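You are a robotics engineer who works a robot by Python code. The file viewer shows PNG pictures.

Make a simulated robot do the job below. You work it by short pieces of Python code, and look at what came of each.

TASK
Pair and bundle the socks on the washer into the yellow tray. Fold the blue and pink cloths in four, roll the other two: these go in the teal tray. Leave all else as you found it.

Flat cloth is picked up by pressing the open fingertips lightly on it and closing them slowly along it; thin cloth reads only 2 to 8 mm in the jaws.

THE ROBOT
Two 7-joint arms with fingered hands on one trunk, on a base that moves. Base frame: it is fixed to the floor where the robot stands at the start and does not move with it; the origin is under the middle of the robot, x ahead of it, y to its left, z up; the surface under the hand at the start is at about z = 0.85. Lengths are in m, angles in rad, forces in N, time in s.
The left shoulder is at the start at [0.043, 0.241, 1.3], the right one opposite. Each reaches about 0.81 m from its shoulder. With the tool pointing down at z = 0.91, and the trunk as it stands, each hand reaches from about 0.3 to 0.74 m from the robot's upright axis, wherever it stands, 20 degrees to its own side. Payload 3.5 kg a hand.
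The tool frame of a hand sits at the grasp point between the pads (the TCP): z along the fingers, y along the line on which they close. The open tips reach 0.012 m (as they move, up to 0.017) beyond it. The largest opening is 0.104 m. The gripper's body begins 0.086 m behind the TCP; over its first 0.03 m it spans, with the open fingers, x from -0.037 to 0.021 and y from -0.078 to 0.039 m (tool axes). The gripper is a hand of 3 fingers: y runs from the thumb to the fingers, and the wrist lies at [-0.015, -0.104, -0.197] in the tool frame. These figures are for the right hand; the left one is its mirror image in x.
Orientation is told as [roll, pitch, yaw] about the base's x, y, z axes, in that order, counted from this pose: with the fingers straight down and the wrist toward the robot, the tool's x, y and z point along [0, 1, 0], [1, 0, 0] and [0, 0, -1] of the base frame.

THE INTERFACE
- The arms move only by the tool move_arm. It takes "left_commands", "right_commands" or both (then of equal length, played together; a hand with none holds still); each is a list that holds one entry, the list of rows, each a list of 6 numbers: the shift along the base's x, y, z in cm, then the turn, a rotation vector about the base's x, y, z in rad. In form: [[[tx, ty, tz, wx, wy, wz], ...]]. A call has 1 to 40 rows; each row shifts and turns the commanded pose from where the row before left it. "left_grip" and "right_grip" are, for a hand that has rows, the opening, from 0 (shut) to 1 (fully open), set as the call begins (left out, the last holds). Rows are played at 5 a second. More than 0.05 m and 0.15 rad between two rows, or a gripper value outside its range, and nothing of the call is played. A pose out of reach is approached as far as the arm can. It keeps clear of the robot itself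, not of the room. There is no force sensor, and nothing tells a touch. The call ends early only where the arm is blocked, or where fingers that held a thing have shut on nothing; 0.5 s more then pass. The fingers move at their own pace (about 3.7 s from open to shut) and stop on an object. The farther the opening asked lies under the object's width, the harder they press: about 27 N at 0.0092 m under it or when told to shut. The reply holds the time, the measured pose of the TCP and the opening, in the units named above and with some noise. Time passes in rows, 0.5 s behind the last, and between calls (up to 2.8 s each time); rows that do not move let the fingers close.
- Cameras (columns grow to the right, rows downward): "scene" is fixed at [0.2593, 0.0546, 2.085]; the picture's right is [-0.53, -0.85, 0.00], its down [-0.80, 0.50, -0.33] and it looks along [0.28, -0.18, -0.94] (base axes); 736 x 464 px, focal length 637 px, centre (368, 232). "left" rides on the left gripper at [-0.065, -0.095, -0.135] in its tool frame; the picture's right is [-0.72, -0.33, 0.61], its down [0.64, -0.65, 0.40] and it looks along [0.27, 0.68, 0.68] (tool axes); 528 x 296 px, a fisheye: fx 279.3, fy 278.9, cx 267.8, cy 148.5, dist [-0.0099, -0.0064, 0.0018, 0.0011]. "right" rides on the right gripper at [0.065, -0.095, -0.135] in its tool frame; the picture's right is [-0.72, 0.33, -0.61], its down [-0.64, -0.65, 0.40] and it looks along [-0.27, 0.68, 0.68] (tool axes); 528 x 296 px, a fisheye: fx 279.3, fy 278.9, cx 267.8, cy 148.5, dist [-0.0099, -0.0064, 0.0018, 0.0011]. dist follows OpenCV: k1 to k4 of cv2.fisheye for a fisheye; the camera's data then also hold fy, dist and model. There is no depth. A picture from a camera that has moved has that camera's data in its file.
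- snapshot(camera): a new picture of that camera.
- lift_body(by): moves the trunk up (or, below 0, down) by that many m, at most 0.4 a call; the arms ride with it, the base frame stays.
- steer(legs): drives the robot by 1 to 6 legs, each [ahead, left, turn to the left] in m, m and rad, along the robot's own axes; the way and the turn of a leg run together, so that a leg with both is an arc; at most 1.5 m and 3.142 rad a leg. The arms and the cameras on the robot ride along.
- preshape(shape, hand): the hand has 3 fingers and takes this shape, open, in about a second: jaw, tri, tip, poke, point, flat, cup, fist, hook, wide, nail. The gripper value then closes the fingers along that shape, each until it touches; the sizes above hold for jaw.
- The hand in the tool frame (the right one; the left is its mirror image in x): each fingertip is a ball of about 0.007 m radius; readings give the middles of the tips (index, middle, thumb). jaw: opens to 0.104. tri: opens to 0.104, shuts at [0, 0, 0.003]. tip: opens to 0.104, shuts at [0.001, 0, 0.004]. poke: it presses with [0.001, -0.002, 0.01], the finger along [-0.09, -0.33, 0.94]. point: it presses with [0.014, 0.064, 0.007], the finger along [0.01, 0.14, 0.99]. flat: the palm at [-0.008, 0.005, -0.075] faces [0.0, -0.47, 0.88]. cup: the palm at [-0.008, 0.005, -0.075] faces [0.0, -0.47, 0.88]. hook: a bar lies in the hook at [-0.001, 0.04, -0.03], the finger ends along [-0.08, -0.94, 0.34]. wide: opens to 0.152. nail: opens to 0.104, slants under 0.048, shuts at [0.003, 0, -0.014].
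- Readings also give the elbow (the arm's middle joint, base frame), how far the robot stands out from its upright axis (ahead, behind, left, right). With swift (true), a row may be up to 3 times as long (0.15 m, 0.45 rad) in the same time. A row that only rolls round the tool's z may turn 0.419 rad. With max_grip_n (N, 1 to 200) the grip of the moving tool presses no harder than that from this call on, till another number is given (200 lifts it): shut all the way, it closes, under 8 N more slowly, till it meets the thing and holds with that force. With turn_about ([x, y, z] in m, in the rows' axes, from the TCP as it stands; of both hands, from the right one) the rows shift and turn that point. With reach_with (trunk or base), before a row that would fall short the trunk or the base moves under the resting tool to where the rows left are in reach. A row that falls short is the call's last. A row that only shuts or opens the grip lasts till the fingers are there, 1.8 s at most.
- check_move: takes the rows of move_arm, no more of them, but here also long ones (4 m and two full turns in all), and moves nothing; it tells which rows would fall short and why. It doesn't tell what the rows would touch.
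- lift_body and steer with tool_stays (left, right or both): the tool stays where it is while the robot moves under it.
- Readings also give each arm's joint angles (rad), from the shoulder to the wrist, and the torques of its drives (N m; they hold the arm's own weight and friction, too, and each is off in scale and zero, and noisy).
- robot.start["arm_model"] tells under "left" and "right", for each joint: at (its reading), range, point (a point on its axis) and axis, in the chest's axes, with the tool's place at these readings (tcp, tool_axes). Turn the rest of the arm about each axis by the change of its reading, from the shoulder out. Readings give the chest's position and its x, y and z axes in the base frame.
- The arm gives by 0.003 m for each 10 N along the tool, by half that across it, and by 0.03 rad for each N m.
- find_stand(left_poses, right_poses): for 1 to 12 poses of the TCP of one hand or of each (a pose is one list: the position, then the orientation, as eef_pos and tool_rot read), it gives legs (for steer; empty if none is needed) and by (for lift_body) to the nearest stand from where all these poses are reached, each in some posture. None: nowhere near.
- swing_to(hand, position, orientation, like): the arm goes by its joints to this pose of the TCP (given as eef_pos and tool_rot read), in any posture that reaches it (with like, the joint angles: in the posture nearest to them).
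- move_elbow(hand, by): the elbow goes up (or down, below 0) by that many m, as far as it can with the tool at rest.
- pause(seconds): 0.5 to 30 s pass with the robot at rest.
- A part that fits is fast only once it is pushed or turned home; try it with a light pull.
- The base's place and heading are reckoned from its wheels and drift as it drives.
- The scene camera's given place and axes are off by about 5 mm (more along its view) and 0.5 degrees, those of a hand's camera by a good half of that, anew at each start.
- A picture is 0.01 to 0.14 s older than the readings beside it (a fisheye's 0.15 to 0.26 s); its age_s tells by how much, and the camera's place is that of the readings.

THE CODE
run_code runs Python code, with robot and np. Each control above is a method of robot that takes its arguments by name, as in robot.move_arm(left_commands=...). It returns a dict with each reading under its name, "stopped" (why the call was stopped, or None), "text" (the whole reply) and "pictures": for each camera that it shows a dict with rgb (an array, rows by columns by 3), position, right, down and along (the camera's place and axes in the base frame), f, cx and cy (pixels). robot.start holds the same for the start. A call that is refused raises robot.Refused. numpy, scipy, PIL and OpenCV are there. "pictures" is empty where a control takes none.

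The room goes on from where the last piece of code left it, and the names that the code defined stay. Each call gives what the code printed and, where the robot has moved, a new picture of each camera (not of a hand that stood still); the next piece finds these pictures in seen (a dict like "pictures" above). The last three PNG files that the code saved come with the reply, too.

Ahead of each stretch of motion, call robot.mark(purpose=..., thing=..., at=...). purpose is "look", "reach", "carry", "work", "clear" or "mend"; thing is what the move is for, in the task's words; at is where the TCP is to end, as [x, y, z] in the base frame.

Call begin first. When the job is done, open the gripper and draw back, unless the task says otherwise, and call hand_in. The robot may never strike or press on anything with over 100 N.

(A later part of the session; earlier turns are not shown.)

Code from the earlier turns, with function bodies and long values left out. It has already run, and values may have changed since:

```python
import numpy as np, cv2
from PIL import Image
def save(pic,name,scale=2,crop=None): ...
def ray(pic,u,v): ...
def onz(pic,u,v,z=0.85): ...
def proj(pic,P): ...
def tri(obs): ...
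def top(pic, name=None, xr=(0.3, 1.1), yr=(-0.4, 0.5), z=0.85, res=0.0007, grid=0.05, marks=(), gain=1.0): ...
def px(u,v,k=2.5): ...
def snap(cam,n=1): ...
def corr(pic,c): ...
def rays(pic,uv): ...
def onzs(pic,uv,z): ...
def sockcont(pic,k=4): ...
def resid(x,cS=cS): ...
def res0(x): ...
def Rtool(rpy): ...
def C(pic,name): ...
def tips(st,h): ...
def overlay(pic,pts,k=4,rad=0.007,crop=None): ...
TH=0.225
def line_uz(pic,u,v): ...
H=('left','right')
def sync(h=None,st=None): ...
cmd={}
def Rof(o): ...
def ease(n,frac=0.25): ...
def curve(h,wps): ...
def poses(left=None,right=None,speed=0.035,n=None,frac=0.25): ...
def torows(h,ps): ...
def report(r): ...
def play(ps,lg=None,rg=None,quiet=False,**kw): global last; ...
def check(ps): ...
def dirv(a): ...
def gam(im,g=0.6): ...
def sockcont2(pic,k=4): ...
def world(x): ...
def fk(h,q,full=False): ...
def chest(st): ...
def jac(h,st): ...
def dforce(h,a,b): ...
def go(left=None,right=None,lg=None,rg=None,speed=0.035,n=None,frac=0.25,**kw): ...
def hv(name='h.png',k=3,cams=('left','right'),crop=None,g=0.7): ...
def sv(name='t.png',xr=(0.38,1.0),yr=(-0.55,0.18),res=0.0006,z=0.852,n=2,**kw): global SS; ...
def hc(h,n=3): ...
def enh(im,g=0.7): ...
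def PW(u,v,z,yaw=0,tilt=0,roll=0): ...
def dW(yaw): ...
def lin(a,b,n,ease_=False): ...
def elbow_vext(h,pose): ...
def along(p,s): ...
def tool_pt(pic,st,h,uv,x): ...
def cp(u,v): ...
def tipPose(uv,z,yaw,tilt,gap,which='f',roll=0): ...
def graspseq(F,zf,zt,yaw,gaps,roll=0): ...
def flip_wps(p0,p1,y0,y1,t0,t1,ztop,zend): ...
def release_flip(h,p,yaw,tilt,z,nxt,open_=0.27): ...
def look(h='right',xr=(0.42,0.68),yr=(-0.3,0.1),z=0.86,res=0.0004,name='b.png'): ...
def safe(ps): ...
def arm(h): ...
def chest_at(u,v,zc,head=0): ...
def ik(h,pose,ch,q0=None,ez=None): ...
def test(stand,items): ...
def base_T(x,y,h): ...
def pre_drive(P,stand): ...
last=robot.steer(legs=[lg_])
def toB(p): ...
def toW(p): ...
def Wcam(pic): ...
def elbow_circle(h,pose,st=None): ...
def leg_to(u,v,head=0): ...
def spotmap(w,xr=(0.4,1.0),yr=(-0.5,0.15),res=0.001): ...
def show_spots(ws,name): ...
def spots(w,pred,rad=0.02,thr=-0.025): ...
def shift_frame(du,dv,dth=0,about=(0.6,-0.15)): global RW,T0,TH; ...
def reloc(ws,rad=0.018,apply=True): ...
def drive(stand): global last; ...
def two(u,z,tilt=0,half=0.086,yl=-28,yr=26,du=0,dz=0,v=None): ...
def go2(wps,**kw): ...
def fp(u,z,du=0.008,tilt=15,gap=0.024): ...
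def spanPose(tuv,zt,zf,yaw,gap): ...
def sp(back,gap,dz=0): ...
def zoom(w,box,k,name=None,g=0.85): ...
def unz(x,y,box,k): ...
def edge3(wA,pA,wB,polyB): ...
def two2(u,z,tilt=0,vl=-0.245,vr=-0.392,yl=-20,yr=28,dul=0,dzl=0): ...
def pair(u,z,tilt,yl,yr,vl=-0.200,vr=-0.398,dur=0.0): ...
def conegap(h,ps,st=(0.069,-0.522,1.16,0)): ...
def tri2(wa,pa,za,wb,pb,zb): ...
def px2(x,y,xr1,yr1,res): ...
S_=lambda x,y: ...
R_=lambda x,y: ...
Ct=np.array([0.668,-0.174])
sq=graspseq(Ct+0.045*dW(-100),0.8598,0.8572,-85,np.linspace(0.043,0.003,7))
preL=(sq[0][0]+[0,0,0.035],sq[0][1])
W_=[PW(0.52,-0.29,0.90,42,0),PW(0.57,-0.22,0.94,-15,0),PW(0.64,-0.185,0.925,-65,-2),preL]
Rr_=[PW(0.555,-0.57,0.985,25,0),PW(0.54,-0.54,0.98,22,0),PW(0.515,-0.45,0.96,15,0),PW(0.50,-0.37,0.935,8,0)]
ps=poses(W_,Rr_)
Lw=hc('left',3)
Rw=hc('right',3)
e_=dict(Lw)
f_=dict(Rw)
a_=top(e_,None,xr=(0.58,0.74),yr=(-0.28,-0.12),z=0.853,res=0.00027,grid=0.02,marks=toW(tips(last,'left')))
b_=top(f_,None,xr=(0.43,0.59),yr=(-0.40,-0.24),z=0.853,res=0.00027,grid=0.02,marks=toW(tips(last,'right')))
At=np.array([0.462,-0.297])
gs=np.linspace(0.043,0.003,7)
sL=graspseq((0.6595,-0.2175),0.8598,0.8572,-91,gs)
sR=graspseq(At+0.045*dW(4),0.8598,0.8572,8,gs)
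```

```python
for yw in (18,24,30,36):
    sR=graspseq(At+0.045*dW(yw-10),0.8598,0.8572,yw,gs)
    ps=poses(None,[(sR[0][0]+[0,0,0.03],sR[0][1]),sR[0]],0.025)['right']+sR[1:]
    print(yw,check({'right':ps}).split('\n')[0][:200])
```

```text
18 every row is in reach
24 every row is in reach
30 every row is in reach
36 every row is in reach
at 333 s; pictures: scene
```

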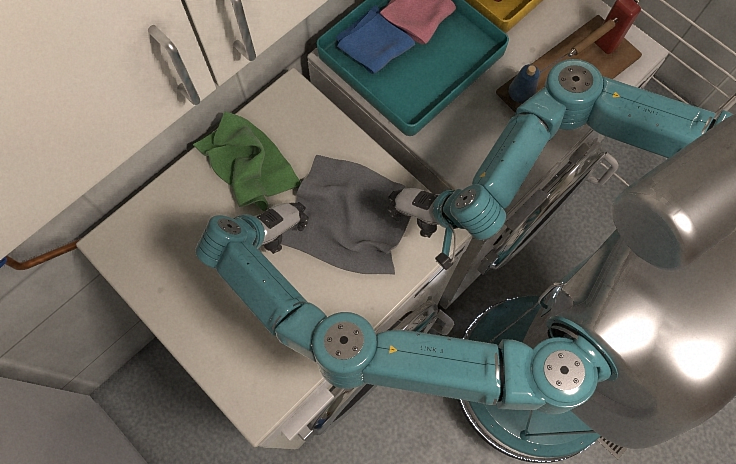

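```python
sR=graspseq(At+0.045*dW(13),0.8598,0.8572,19,gs)
go([(sL[0][0]+[0,0,0.022],sL[0][1]),sL[0]],[(sR[0][0]+[0,0,0.03],sR[0][1]),sR[0]],speed=0.025)
play(safe({'left':sL[1:]+[sL[-1]]*2,'right':sR[1:]+[sR[-1]]*2}),lg=0,rg=0,max_grip_n=14)
print(last['left_fingertips'],last['right_fingertips'])
hv('h.png',2)
```

```text
t 334.9 stopped None
  l [ 0.6772 -0.024   0.8626] W [ 0.6593 -0.1894] err mm [-0.6 -0.7  0.6] rot [-0.002 -0.005 -0.   ] gap 0.0438 tipz [0.8604 0.8602 0.8581] tq [14.7, 0.91, 3.43, -0.35, 0.38, -0.09, 0.05]
  r [ 0.5253 -0.1691  0.8633] W [ 0.4784 -0.2963] err mm [-0.3 -0.2  1.3] rot [ 0.001 -0.001  0.002] gap 0.0441 tipz [0.8605 0.8607 0.859 ] tq [8.38, -2.78, 4.34, 1.18, -0.12, -0.12, 0.0]
  rows 6 wall 3 s
t 337.1 stopped None
  l [ 0.681  -0.0427  0.8644] W [ 0.6587 -0.2085] err mm [-0.9 -0.2  2.4] rot [ 0.007 -0.002  0.002] gap 0.0 tipz [0.8614 0.8613 0.8587] tq [12.23, 0.19, 2.55, -0.3, 0.37, -0.17, -0.05]
  r [ 0.5405 -0.1587  0.8651] W [ 0.4956 -0.2896] err mm [-1.8 -0.3  3.1] rot [-0.003  0.005  0.006] gap 0.0 tipz [0.861  0.8611 0.8595] tq [7.76, -2.01, 3.33, -0.19, 0.12, -0.37, -0.07]
  rows 8 wall 10 s
[[-0.0064, 0.0047, 0.0037], [0.011, 0.0048, 0.0039], [-0.0003, -0.0138, 0.0037]] [[0.0071, 0.0025, 0.0045], [-0.0105, 0.0022, 0.0044], [0.0007, -0.0134, 0.0037]]
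at 337 s; pictures: scene, right, left, h.png
```

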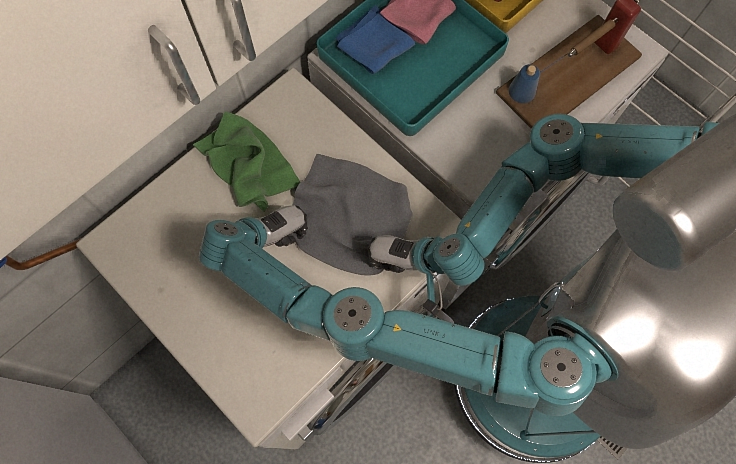

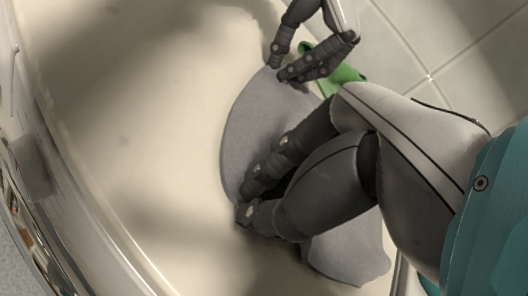

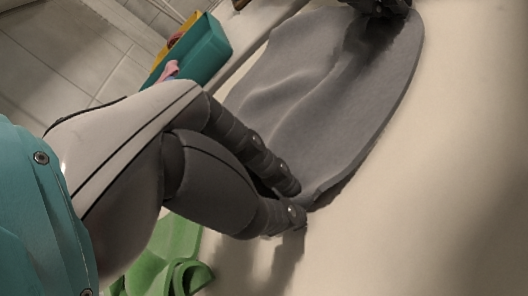

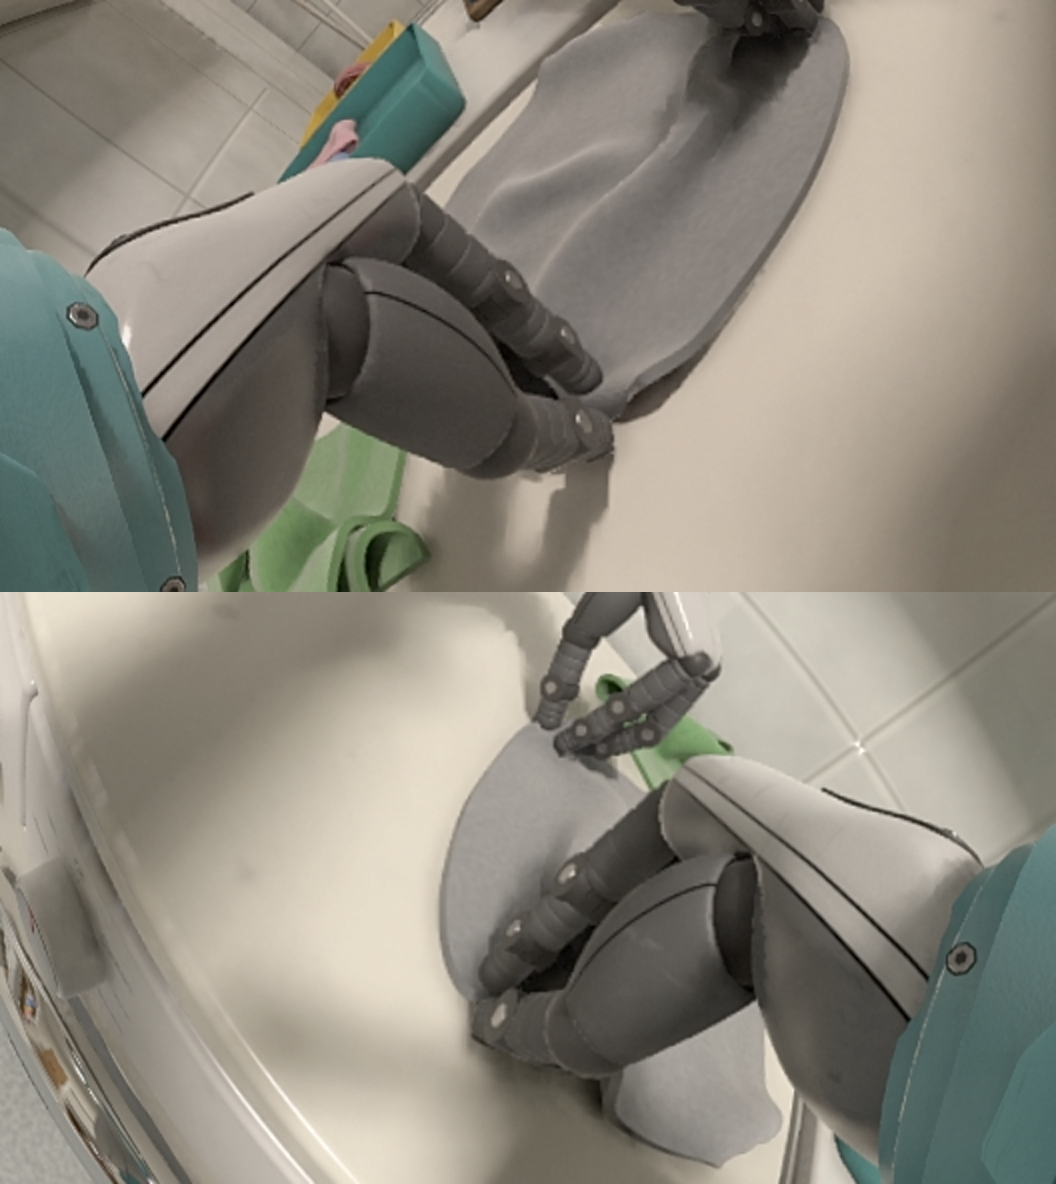

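```python
def ctr(cu,cv,ang,z,yl,yr,half=0.091,tilt=0):
    e=dW(ang); return PW(cu+half*e[0],cv+half*e[1],z,yl,tilt),PW(cu-half*e[0],cv-half*e[1],z,yr,tilt)
wp=[ctr(0.578,-0.258,32,0.93,-84,24),ctr(0.585,-0.29,52,1.03,-62,32),ctr(0.61,-0.32,76,1.11,-40,35),ctr(0.64,-0.333,90,1.125,-28,32)]
robot.mark(purpose='work',thing='grey cloth',at=[float(x) for x in wp[-1][1][0]])
go2(wp,speed=0.032)
print(last['left_fingertips'],last['right_fingertips'])
hv('h.png',2)
for hd in (10,14,18):
    print(hd); test((0.0697,-0.5224,1.16,hd),[('hangL','left',PW(0.675,-0.242,1.09,-28,0)),('hangR','right',PW(0.675,-0.424,1.09,28,0)),('nearL','left',PW(0.47,-0.255,0.87,-15,-15)),('nearR','right',PW(0.47,-0.41,0.87,15,-15)),('farL','left',PW(0.63,-0.255,0.89,-15,35)),('farR','right',PW(0.63,-0.41,0.89,15,35))])
```

```text
t 340.5 stopped None
  l [ 0.6703 -0.08    1.1251] W [ 0.6398 -0.2424] err mm [-0.1 -0.4  0.1] rot [-0.002  0.001  0.002] gap 0.0 tipz [1.1225 1.1215 1.1212] tq [11.36, -2.16, 6.84, -1.73, 0.0, 0.56, 0.03]
  r [ 0.7122 -0.2573  1.1239] W [ 0.6404 -0.4246] err mm [ 0.6 -0.5 -1.1] rot [-0.005 -0.002 -0.   ] gap 0.0 tipz [1.1213 1.1191 1.1203] tq [13.68, 1.92, 5.18, -1.21, -0.34, 0.42, 0.06]
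  rows 14 wall 13 s
[[-0.0027, 0.0007, 0.0026], [0.01, 0.0032, 0.0036], [0.0041, -0.0135, 0.0039]] [[0.008, -0.0041, 0.0026], [-0.0099, -0.0001, 0.0048], [-0.0013, -0.0074, 0.0036]]
10
  hangL    l err 0.001 q4 1.19 q6 -1.29 q2 0.56 q7 -0.03 elbow [ 0.34 -0.09  1.19]
  hangR    r err 0.000 q4 1.30 q6 -1.44 q2 0.21 q7 0.74 elbow [ 0.49 -0.73  1.19]
  nearL    l err 0.000 q4 2.40 q6 -0.88 q2 1.21 q7 1.01 elbow [0.15 0.01 1.07]
  nearR    r err 0.002 q4 2.10 q6 -1.84 q2 0.12 q7 1.82 elbow [ 0.47 -0.7   1.05]
  farL     l err 0.000 q4 0.76 q6 -1.59 q2 0.22 q7 0.07 elbow [ 0.39 -0.18  1.11]
  farR     r err 0.000 q4 0.45 q6 -1.59 q2 -0.25 q7 0.54 elbow [ 0.45 -0.6   1.11]
14
  hangL    l err 0.000 q4 1.07 q6 -1.32 q2 0.41 q7 -0.10 elbow [ 0.34 -0.11  1.18]
  hangR    r err 0.000 q4 1.40 q6 -1.46 q2 0.33 q7 0.80 elbow [ 0.5  -0.74  1.19]
  nearL    l err 0.000 q4 2.34 q6 -0.87 q2 1.12 q7 1.01 elbow [0.15 0.01 1.07]
  nearR    r err 0.000 q4 2.16 q6 -1.87 q2 0.17 q7 1.92 elbow [ 0.49 -0.69  1.07]
  farL     l err 0.000 q4 0.48 q6 -1.63 q2 -0.03 q7 -0.12 elbow [ 0.38 -0.23  1.11]
  farR     r err 0.000 q4 0.75 q6 -1.60 q2 -0.02 q7 0.71 elbow [ 0.48 -0.63  1.11]
18
  hangL    l err 0.000 q4 0.92 q6 -1.31 q2 0.27 q7 -0.17 elbow [ 0.33 -0.13  1.19]
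  hangR    r err 0.000 q4 1.50 q6 -1.49 q2 0.44 q7 0.85 elbow [ 0.52 -0.74  1.19]
  nearL    l err 0.000 q4 2.28 q6 -0.86 q2 1.02 q7 0.99 elbow [0.15 0.01 1.07]
  nearR    r err 0.002 q4 2.21 q6 -1.98 q2 0.25 q7 1.36 elbow [ 0.43 -0.71  0.94]
  farL     l err 0.094 q4 0.20 q6 -1.45 q2 -0.18 q7 -0.20 elbow [ 0.37 -0.26  1.13]
  farR     r err 0.000 q4 0.94 q6 -1.60 q2 0.14 q7 0.82 elbow [ 0.51 -0.65  1.11]
at 341 s; pictures: scene, right, left, h.png
```

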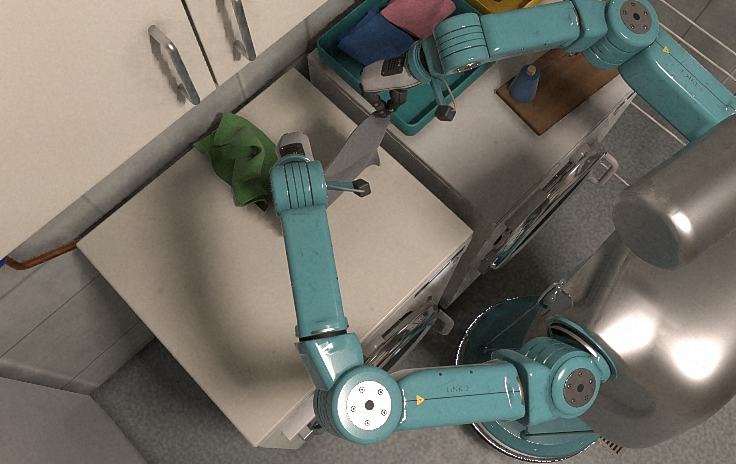

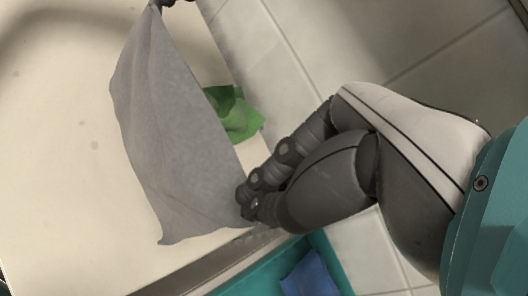

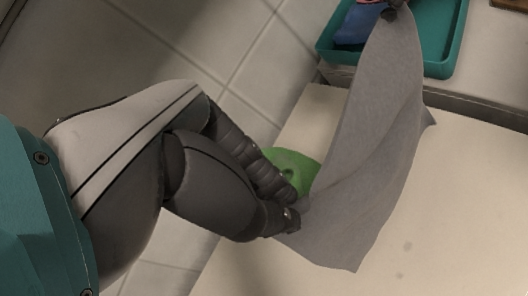

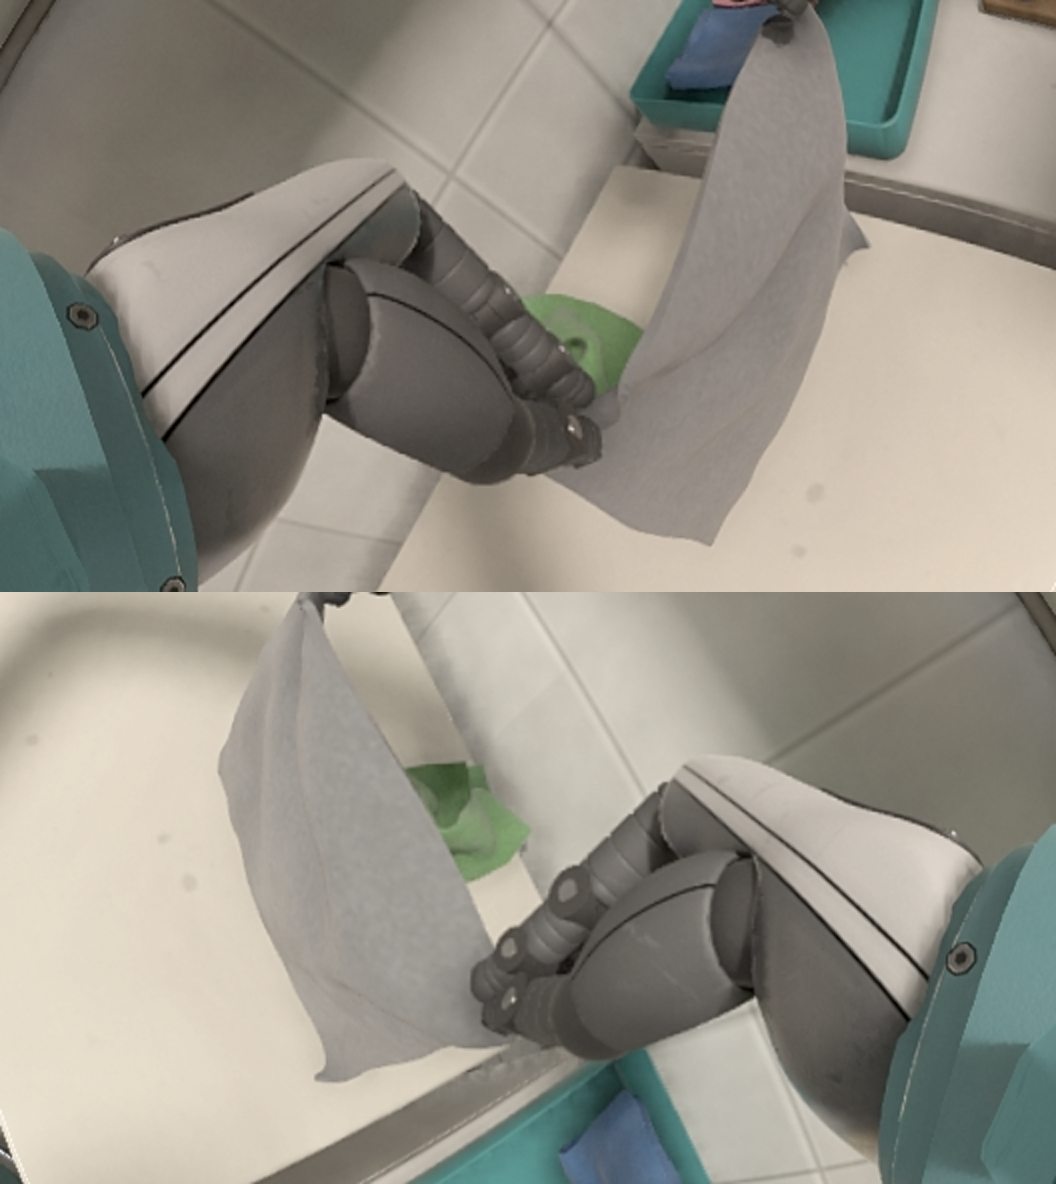

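```python
Lw=hc('left',4); Rw=hc('right',4)
bL=(330,40,470,290); bR=(90,70,270,260)
zoom(Lw,bL,4,'h.png',g=0.9); zoom(Rw,bR,5,'b.png',g=0.9)
print('B',tri([(Lw,434,123.5),(Rw,158.5,242.5)]),'D',tri([(Lw,355.5,272),(Rw,109.5,88)]))
reloc([Lw,Rw],0.012,apply=False)
```

```text
B (array([ 0.6464, -0.4294,  0.8828]), [0.0005, 0.0005]) D (array([ 0.6495, -0.1913,  0.8995]), [0.0016, 0.0016])
[[ 0.613 -0.254  1.275 -0.071]
 [ 0.601 -0.211  0.943 -0.681]
 [ 0.497 -0.092  3.694 -7.144]
 [ 0.613 -0.254  1.952 -3.594]
 [ 0.601 -0.211  1.871 -4.337]
 [ 0.727 -0.244  4.979 -2.438]
 [ 0.734  0.021 10.522 -9.097]
 [ 0.515 -0.019  2.747 -7.53 ]]
shift mm [ 2.4945 -3.6849] turn 0.005706767970926266
at 343 s; pictures: h.png, b.png
```

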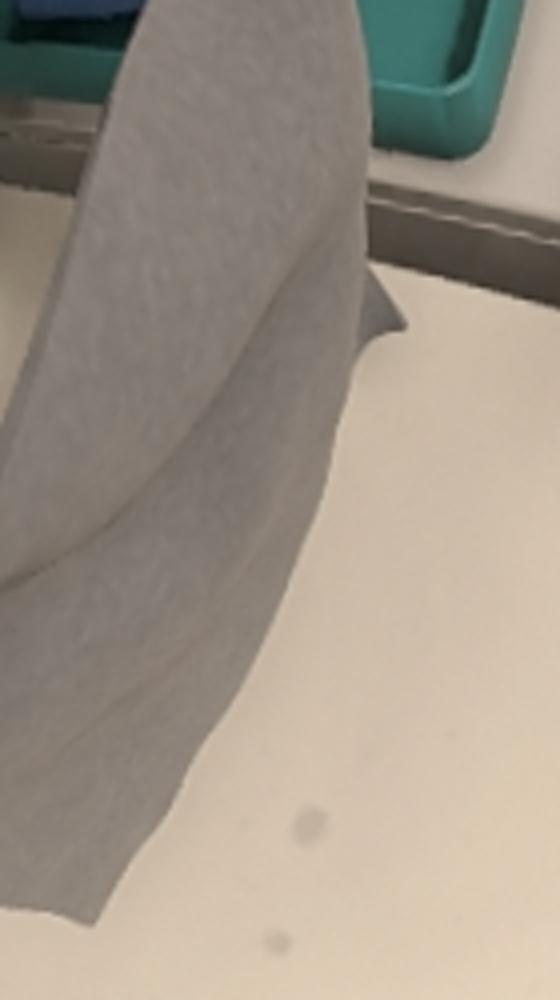

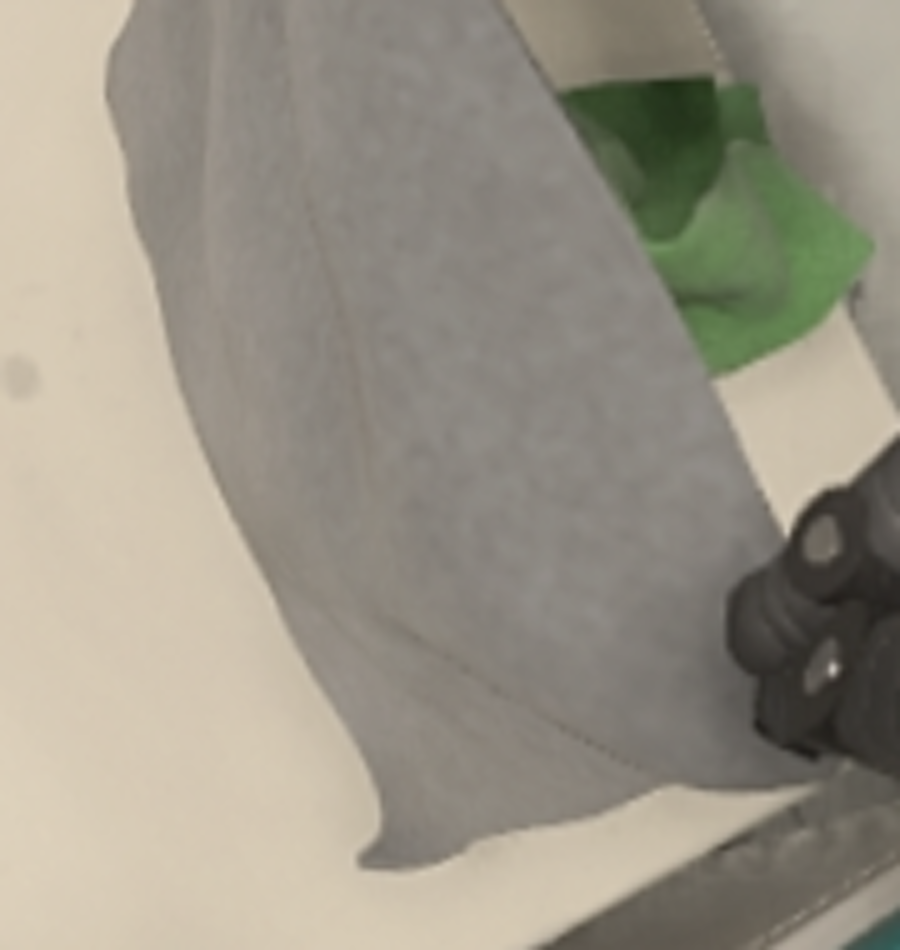

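```python
robot.mark(purpose='work',thing='grey cloth',at=[float(x) for x in cmd['right'][0]])
lg_=leg_to(0.07,-0.34,0); print(lg_)
last=robot.steer(legs=[lg_],tool_stays='both'); sync(); report(last); print(last['stopped'])
print('base',toW(np.r_[last['robot x, y, heading'][:2],0]),np.degrees(last['robot x, y, heading'][2]-TH),last['left_fingertips'],last['right_fingertips'],last['chest position'])
Lw=hc('left',4); Rw=hc('right',4); reloc([Lw,Rw],0.018,apply=False)
hv('h.png',2)
```

```text
[-0.00020608305322417333, 0.18293967076989112, 0.005738838268921631]
t 347.5 stopped None
  l [ 0.6718 -0.0854  1.1243] W [ 0.6401 -0.248 ] err mm [0. 0. 0.] rot [0. 0. 0.] gap 0.0 tipz [1.1217 1.1207 1.1204] tq [12.81, -0.22, 6.45, -3.09, -0.25, 0.55, 0.05]
  r [ 0.7134 -0.2626  1.1244] W [ 0.6404 -0.43  ] err mm [0. 0. 0.] rot [0. 0. 0.] gap 0.0 tipz [1.1218 1.1196 1.1208] tq [12.9, -0.28, 6.08, -1.47, -0.17, 0.35, -0.01]
None
base [ 0.0668 -0.3433 -0.    ] 0.0722592444742038 [[-0.0027, 0.0007, 0.0026], [0.01, 0.0032, 0.0036], [0.0041, -0.0135, 0.0039]] [[0.008, -0.0041, 0.0026], [-0.0099, -0.0001, 0.0048], [-0.0013, -0.0074, 0.0036]] [0.1957, -0.2962, 1.1611]
[[  0.613  -0.254   1.853  -1.62 ]
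 [  0.727  -0.244 -15.097 -15.343]
 [  0.497  -0.092   2.213  -8.705]
 [  0.613  -0.254   2.373  -5.313]
 [  0.601  -0.211   1.646  -6.244]
 [  0.727  -0.244   4.541  -2.243]
 [  0.515  -0.019   1.988 -10.073]]
shift mm [ 2.4358 -5.6998] turn 0.010773348938458736
at 348 s; pictures: scene, right, left, h.png
```

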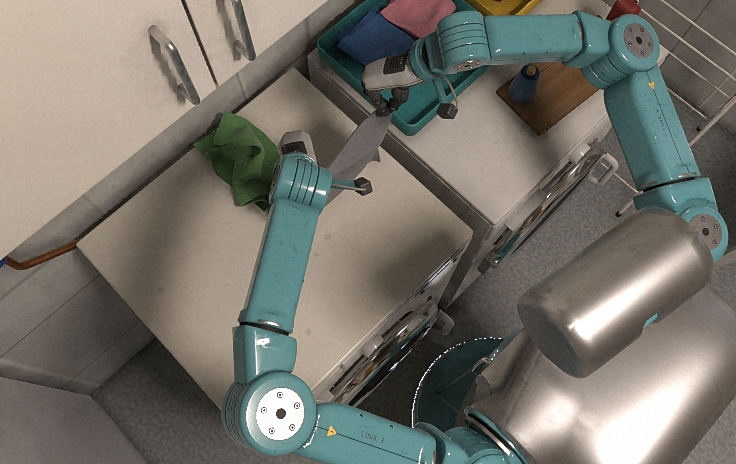

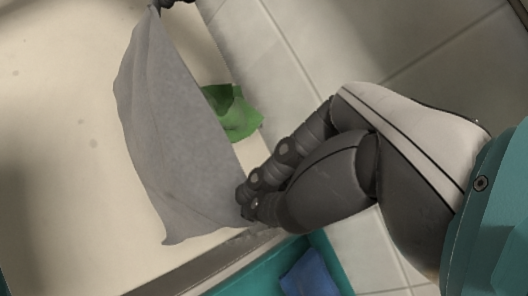

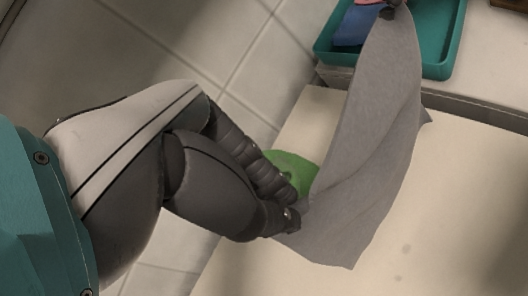

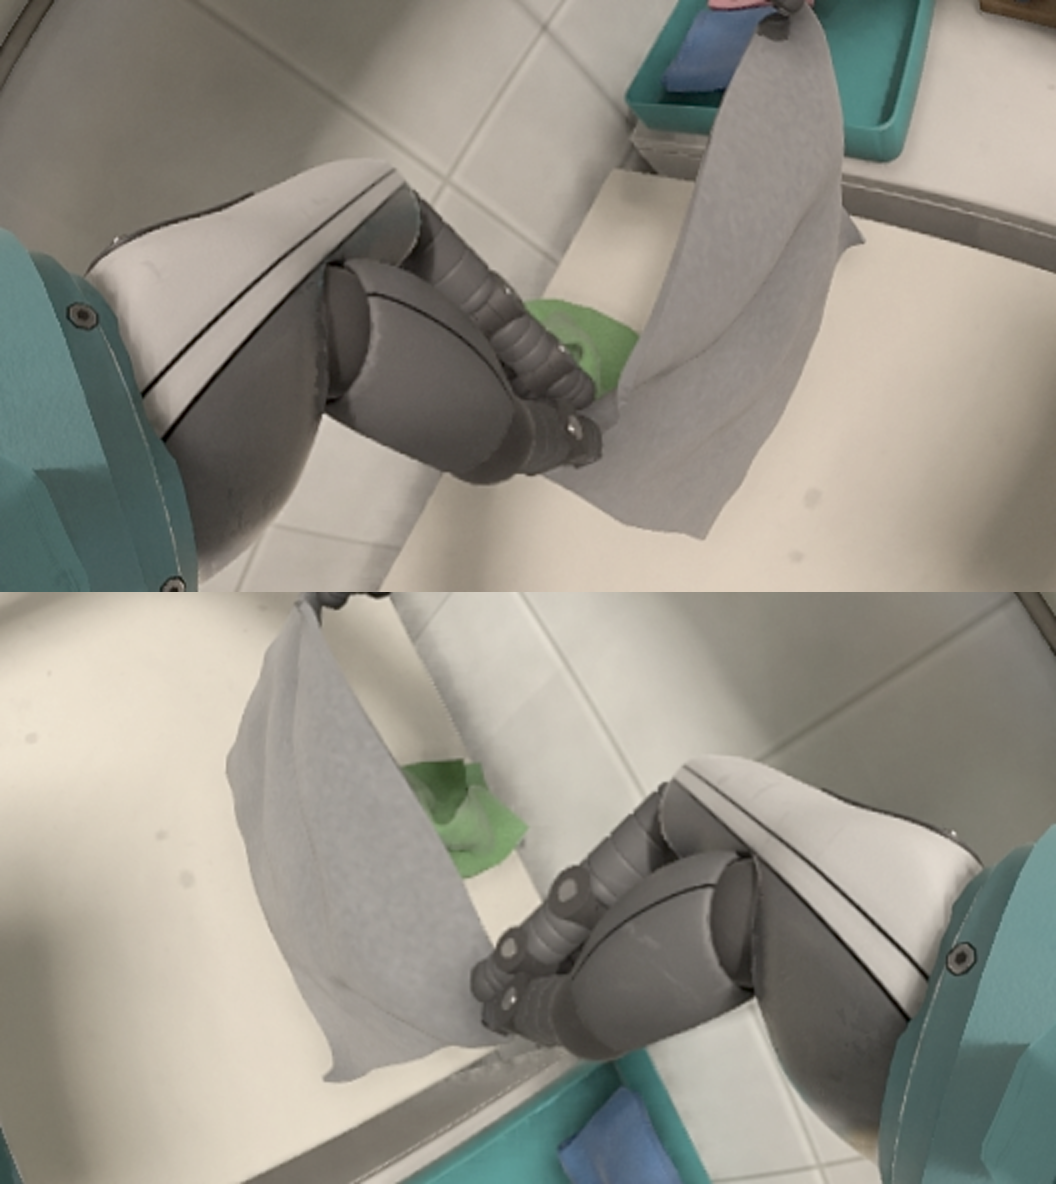

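```python
shift_frame(0.002,-0.004)
vc=-0.33
def T2(u,z,tilt=0,half=0.095,yl=-28,yr=30): return two(u,z,tilt,half,yl,yr)
wp=[T2(0.685,1.115),T2(0.672,1.082),T2(0.61,1.012),T2(0.54,0.94),T2(0.482,0.885,5)]
robot.mark(purpose='work',thing='grey cloth',at=[float(x) for x in wp[-1][1][0]])
go2(wp,speed=0.026)
print(last['left_fingertips'],last['right_fingertips'])
sv('t.png',xr=(0.40,0.80),yr=(-0.52,-0.12),res=0.0005,z=0.855,grid=0.02)
hv('h.png',2)
```

```text
t 351.9 stopped None
  l [ 0.518  -0.1129  0.8849] W [ 0.482  -0.2359] err mm [ 0.3 -0.9 -0.1] rot [ 0.003 -0.003  0.002] gap 0.0 tipz [0.8822 0.8811 0.8822] tq [11.12, -0.4, 5.74, -0.53, -0.33, 0.07, -0.03]
  r [ 0.5609 -0.2977  0.885 ] W [ 0.4819 -0.4256] err mm [ 0.1 -0.6 -0. ] rot [ 0.002  0.    -0.001] gap 0.0 tipz [0.8828 0.8802 0.882 ] tq [9.78, 0.25, 5.3, 0.46, -0.44, 0.06, 0.04]
  rows 18 wall 14 s
[[-0.0027, 0.0007, 0.0026], [0.01, 0.0032, 0.0036], [0.0041, -0.0135, 0.0039]] [[0.008, -0.0041, 0.0026], [-0.0099, -0.0001, 0.0048], [-0.0013, -0.0074, 0.0036]]
at 352 s; pictures: scene, right, left, t.png, h.png
```

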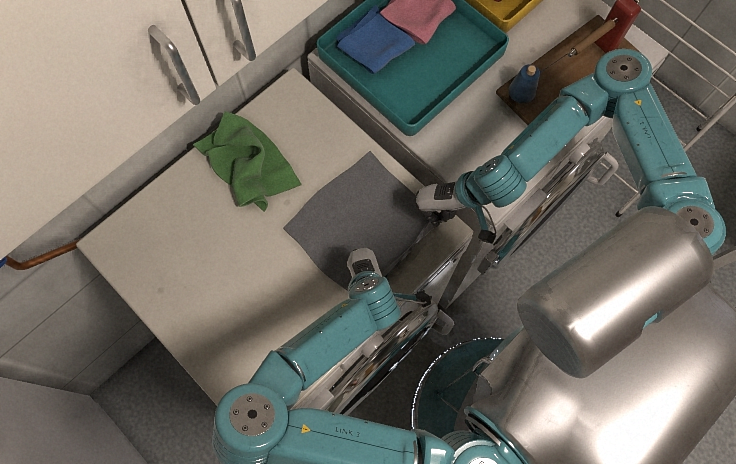

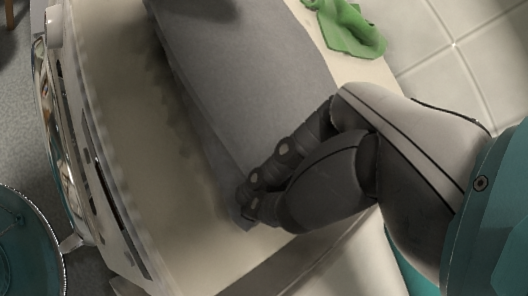

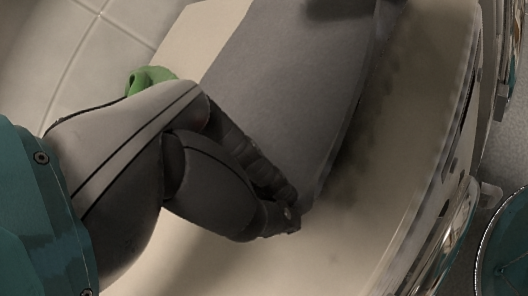

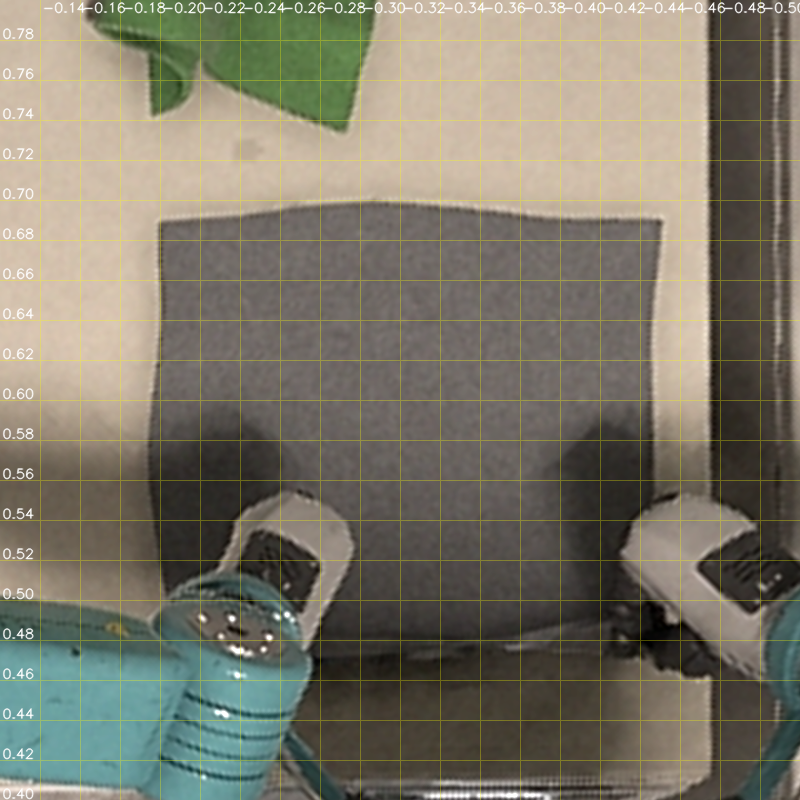

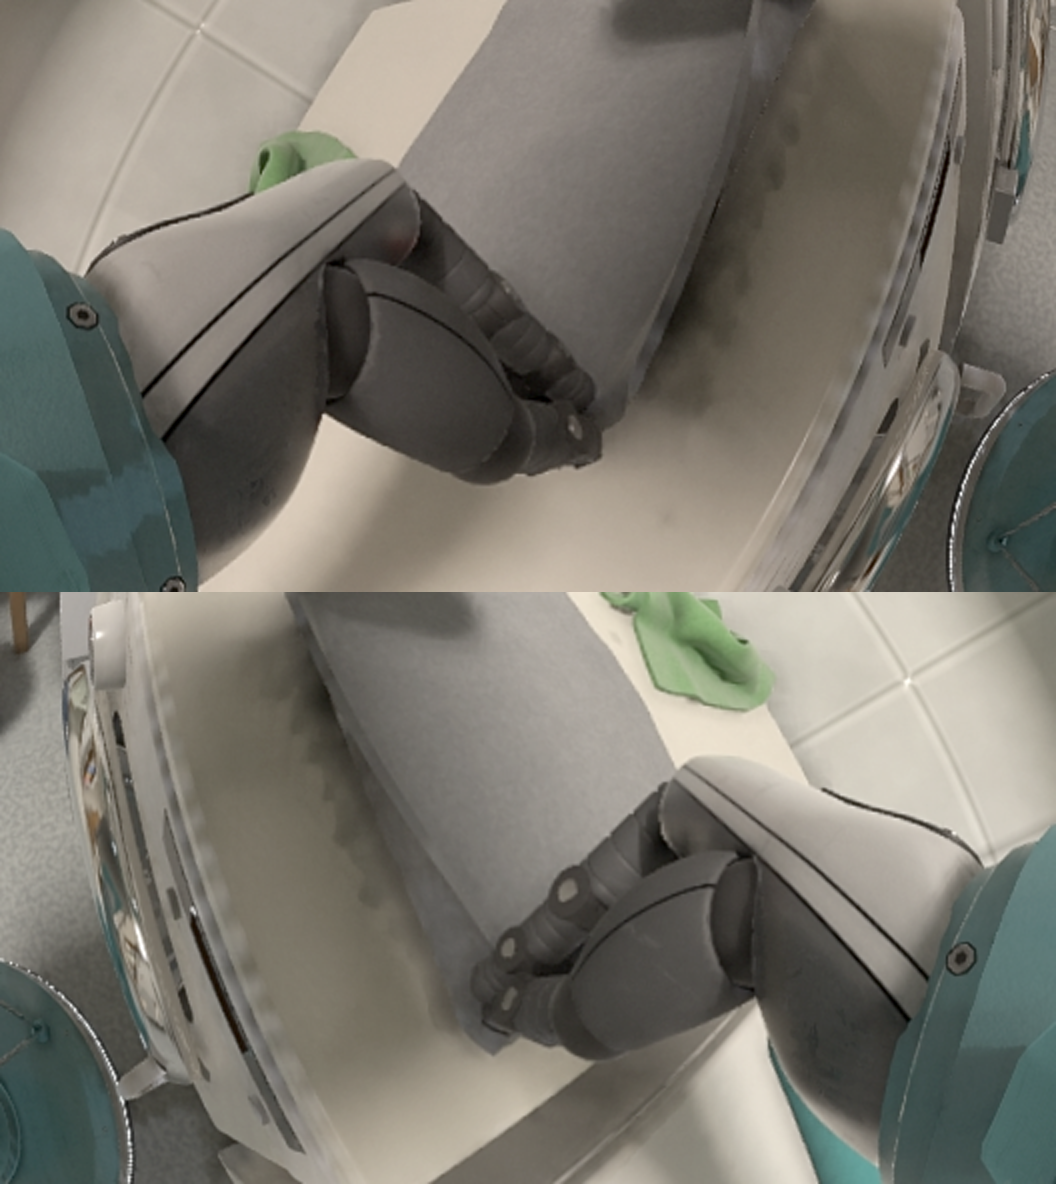

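```python
vc=-0.325
ps={}
for h,sg,yw in (('left',1,-28),('right',-1,30)):
    v0=toW(cmd[h][0])[1]
    p0=PW(0.488,v0,0.872,yw,0); fp_=np.array([0.488,v0])+0.007*dW(yw)
    q_=lin(cmd[h],p0,2)
    ps[h]=q_
play(safe(ps),quiet=True)
ps={}
for h,sg,yw in (('left',1,-28),('right',-1,30)):
    v0=toW(cmd[h][0])[1]; fp_=np.array([0.488,v0])+0.007*dW(yw)
    q_=[tipPose(fp_,0.869+0.001*i,yw,0,g_) for i,g_ in enumerate(np.linspace(0.007,0.03,4))]
    nx=tipPose((0.495,vc+sg*0.072),0.895,-15*sg,-2,0.043)
    mid=(q_[-1][0]+[0,0,0.018],q_[-1][1])
    ps[h]=q_+lin(q_[-1],mid,2)+lin(mid,nx,4,True)
robot.mark(purpose='reach',thing='grey cloth',at=[float(x) for x in nx[0]])
def camsep(ps):
    return min(np.linalg.norm((a[0]+a[1]@np.array([-0.065,-0.095,-0.135]))-(b[0]+b[1]@np.array([0.065,-0.095,-0.135]))) for a,b in zip(ps['left'],ps['right']))
print(camsep(ps))
play(safe(ps),lg=0.415,rg=0.415)
def both(xr=(0.40,0.62),z=0.855,res=0.0004,name='b.png'):
    global Lw,Rw
    Lw=hc('left',3); Rw=hc('right',3); ims=[]
    for w,h in ((Lw,'left'),(Rw,'right')):
        e_=dict(w); e_['rgb']=enh(w['rgb']); ims.append(top(e_,None,xr=xr,yr=(vc-0.15,vc+0.15),z=z,res=res,grid=0.02,marks=np.vstack([toW(tips(last,k)) for k in H])))
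    Image.fromarray(np.hstack(ims)).save(name)
both()
sv('t.png',xr=(0.40,0.80),yr=(-0.52,-0.12),res=0.0005,z=0.855,grid=0.02)
hv('h.png',2)
```

```text
0.08482104859902105
t 355.2 stopped None
  l [ 0.5057 -0.1261  0.8979] W [ 0.4671 -0.246 ] err mm [-0.2 -0.5  0.4] rot [-0.002 -0.     0.002] gap 0.0424 tipz [0.8939 0.8951 0.8941] tq [11.0, 0.15, 5.34, 0.54, -0.67, -0.02, 0.0]
  r [ 0.5414 -0.2806  0.8976] W [ 0.4668 -0.4046] err mm [-0.5 -0.3  0.1] rot [0.004 0.002 0.004] gap 0.0421 tipz [0.8945 0.8949 0.8936] tq [10.22, 0.83, 5.27, 0.85, -0.51, 0.04, -0.02]
  rows 10 wall 7 s
at 355 s; pictures: scene, right, left, b.png, t.png, h.png
```

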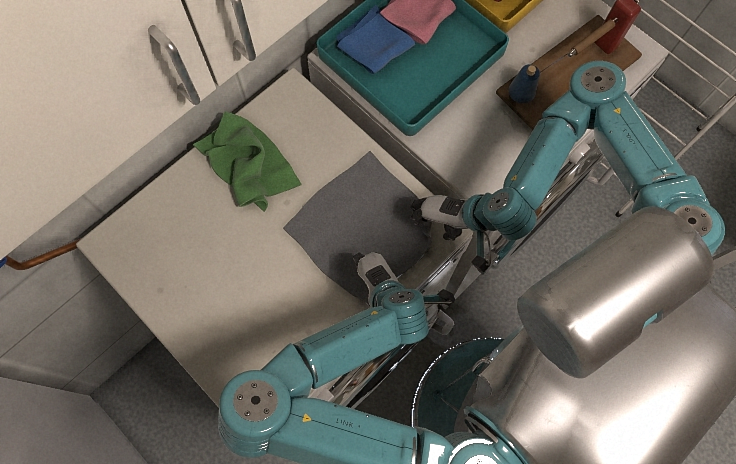

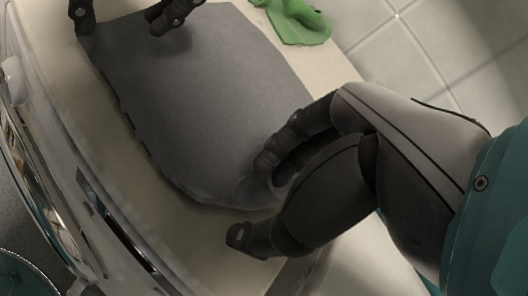

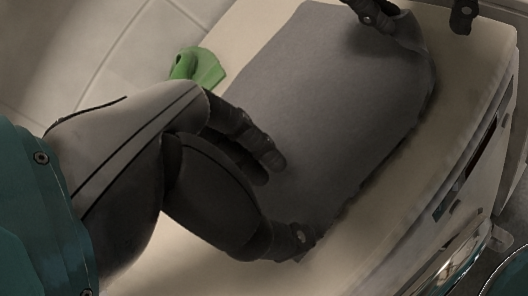

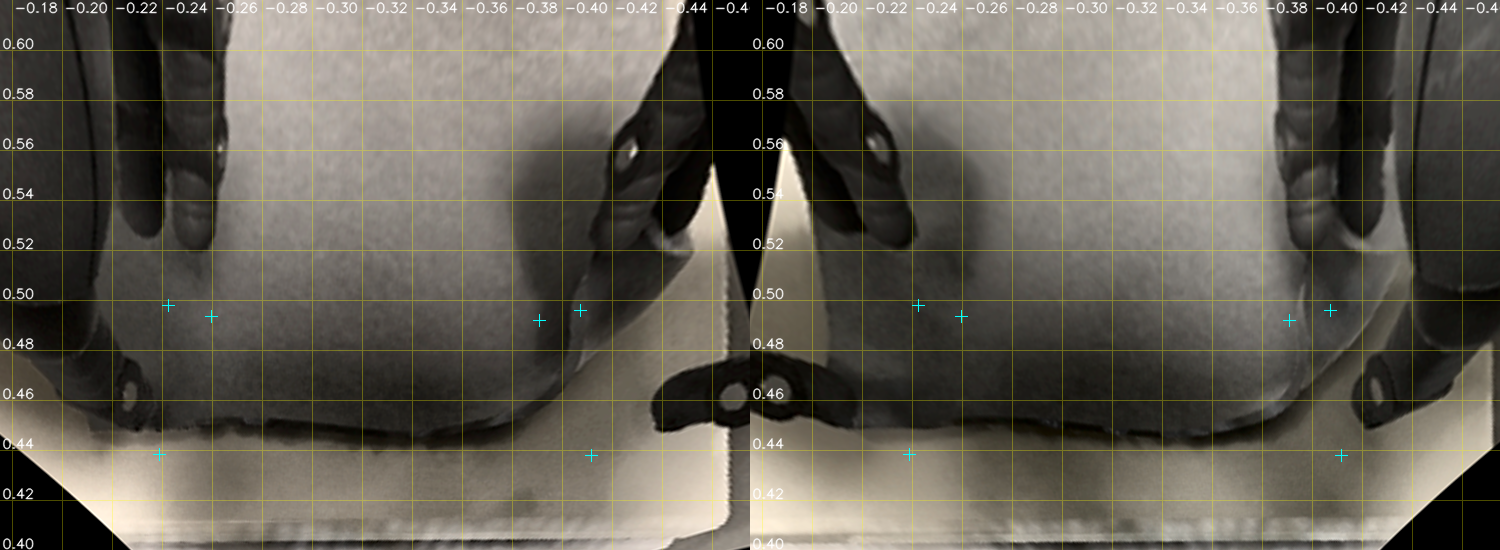

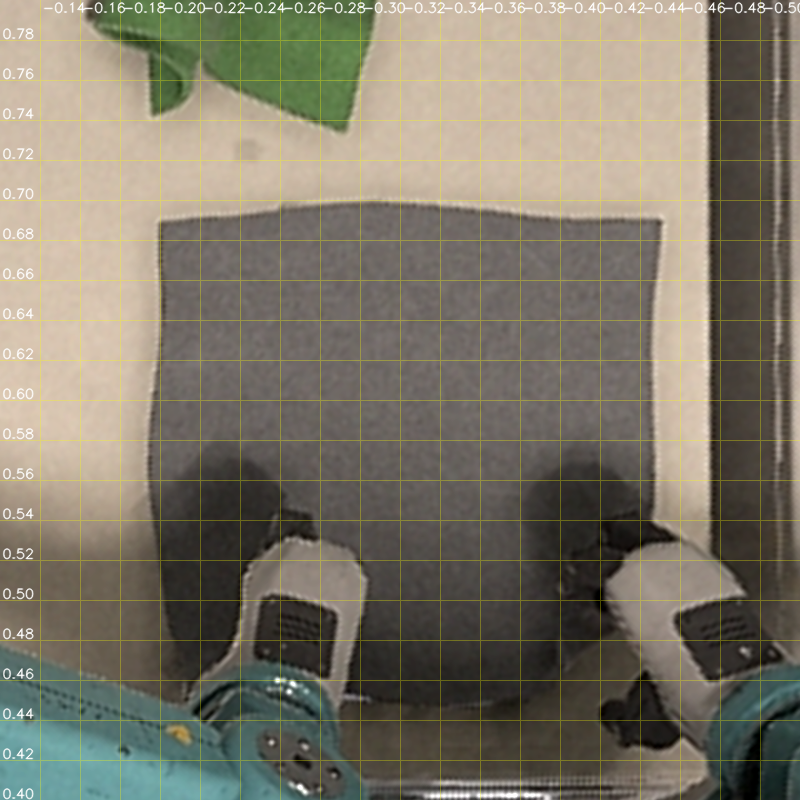

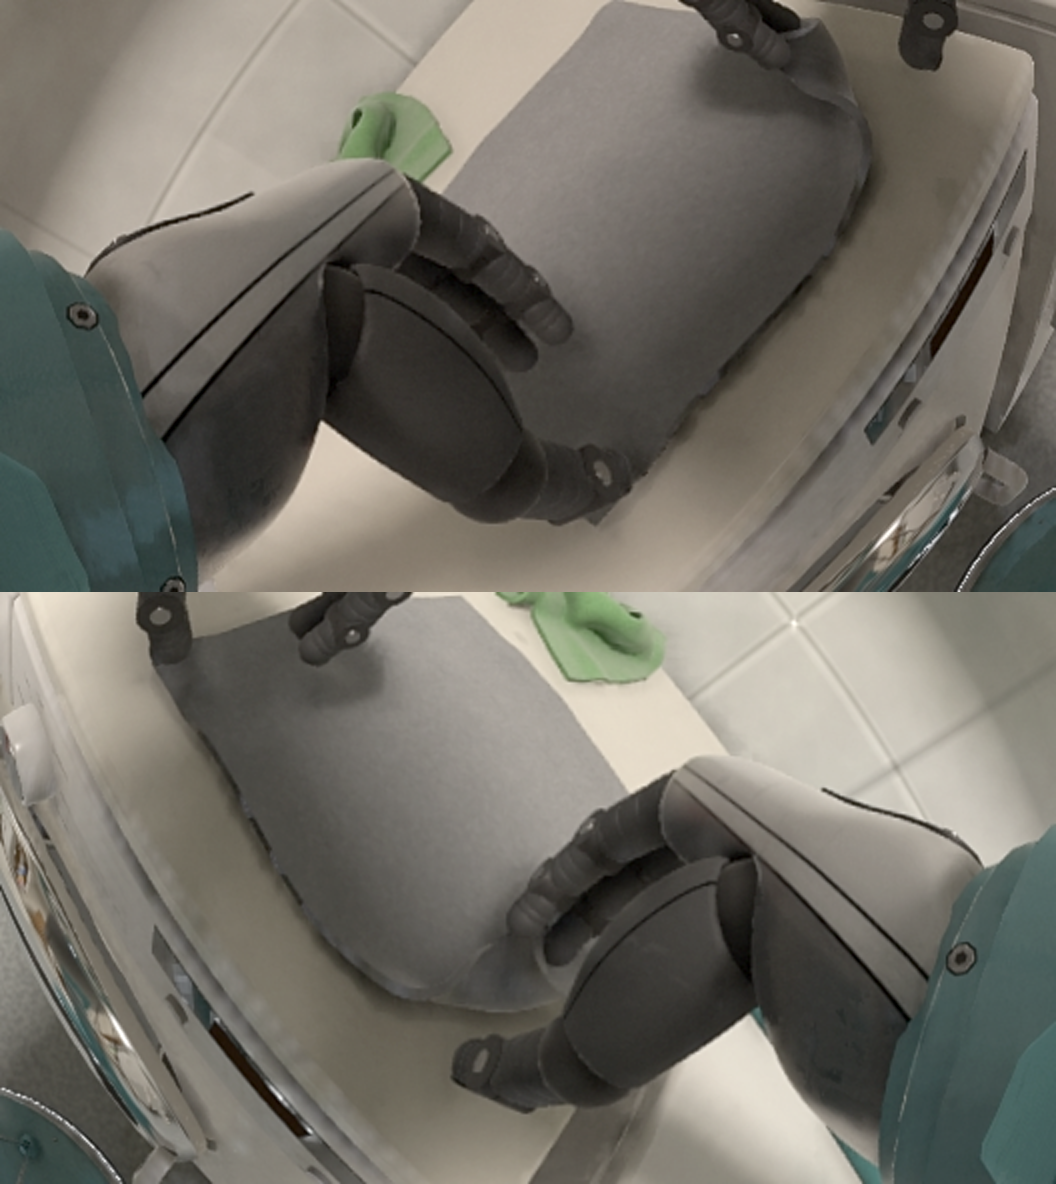

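```python
Lw=hc('left',6); Rw=hc('right',6)
zoom(Lw,(330,0,480,110),7,'h.png',g=0.55); zoom(Rw,(200,110,340,230),7,'b.png',g=0.55); print(last['right_fingertips'])
```

```text
[[0.007, 0.0277, 0.0041], [-0.0101, 0.0273, 0.0036], [0.0009, -0.0296, 0.003]]
at 355 s; pictures: h.png, b.png
```

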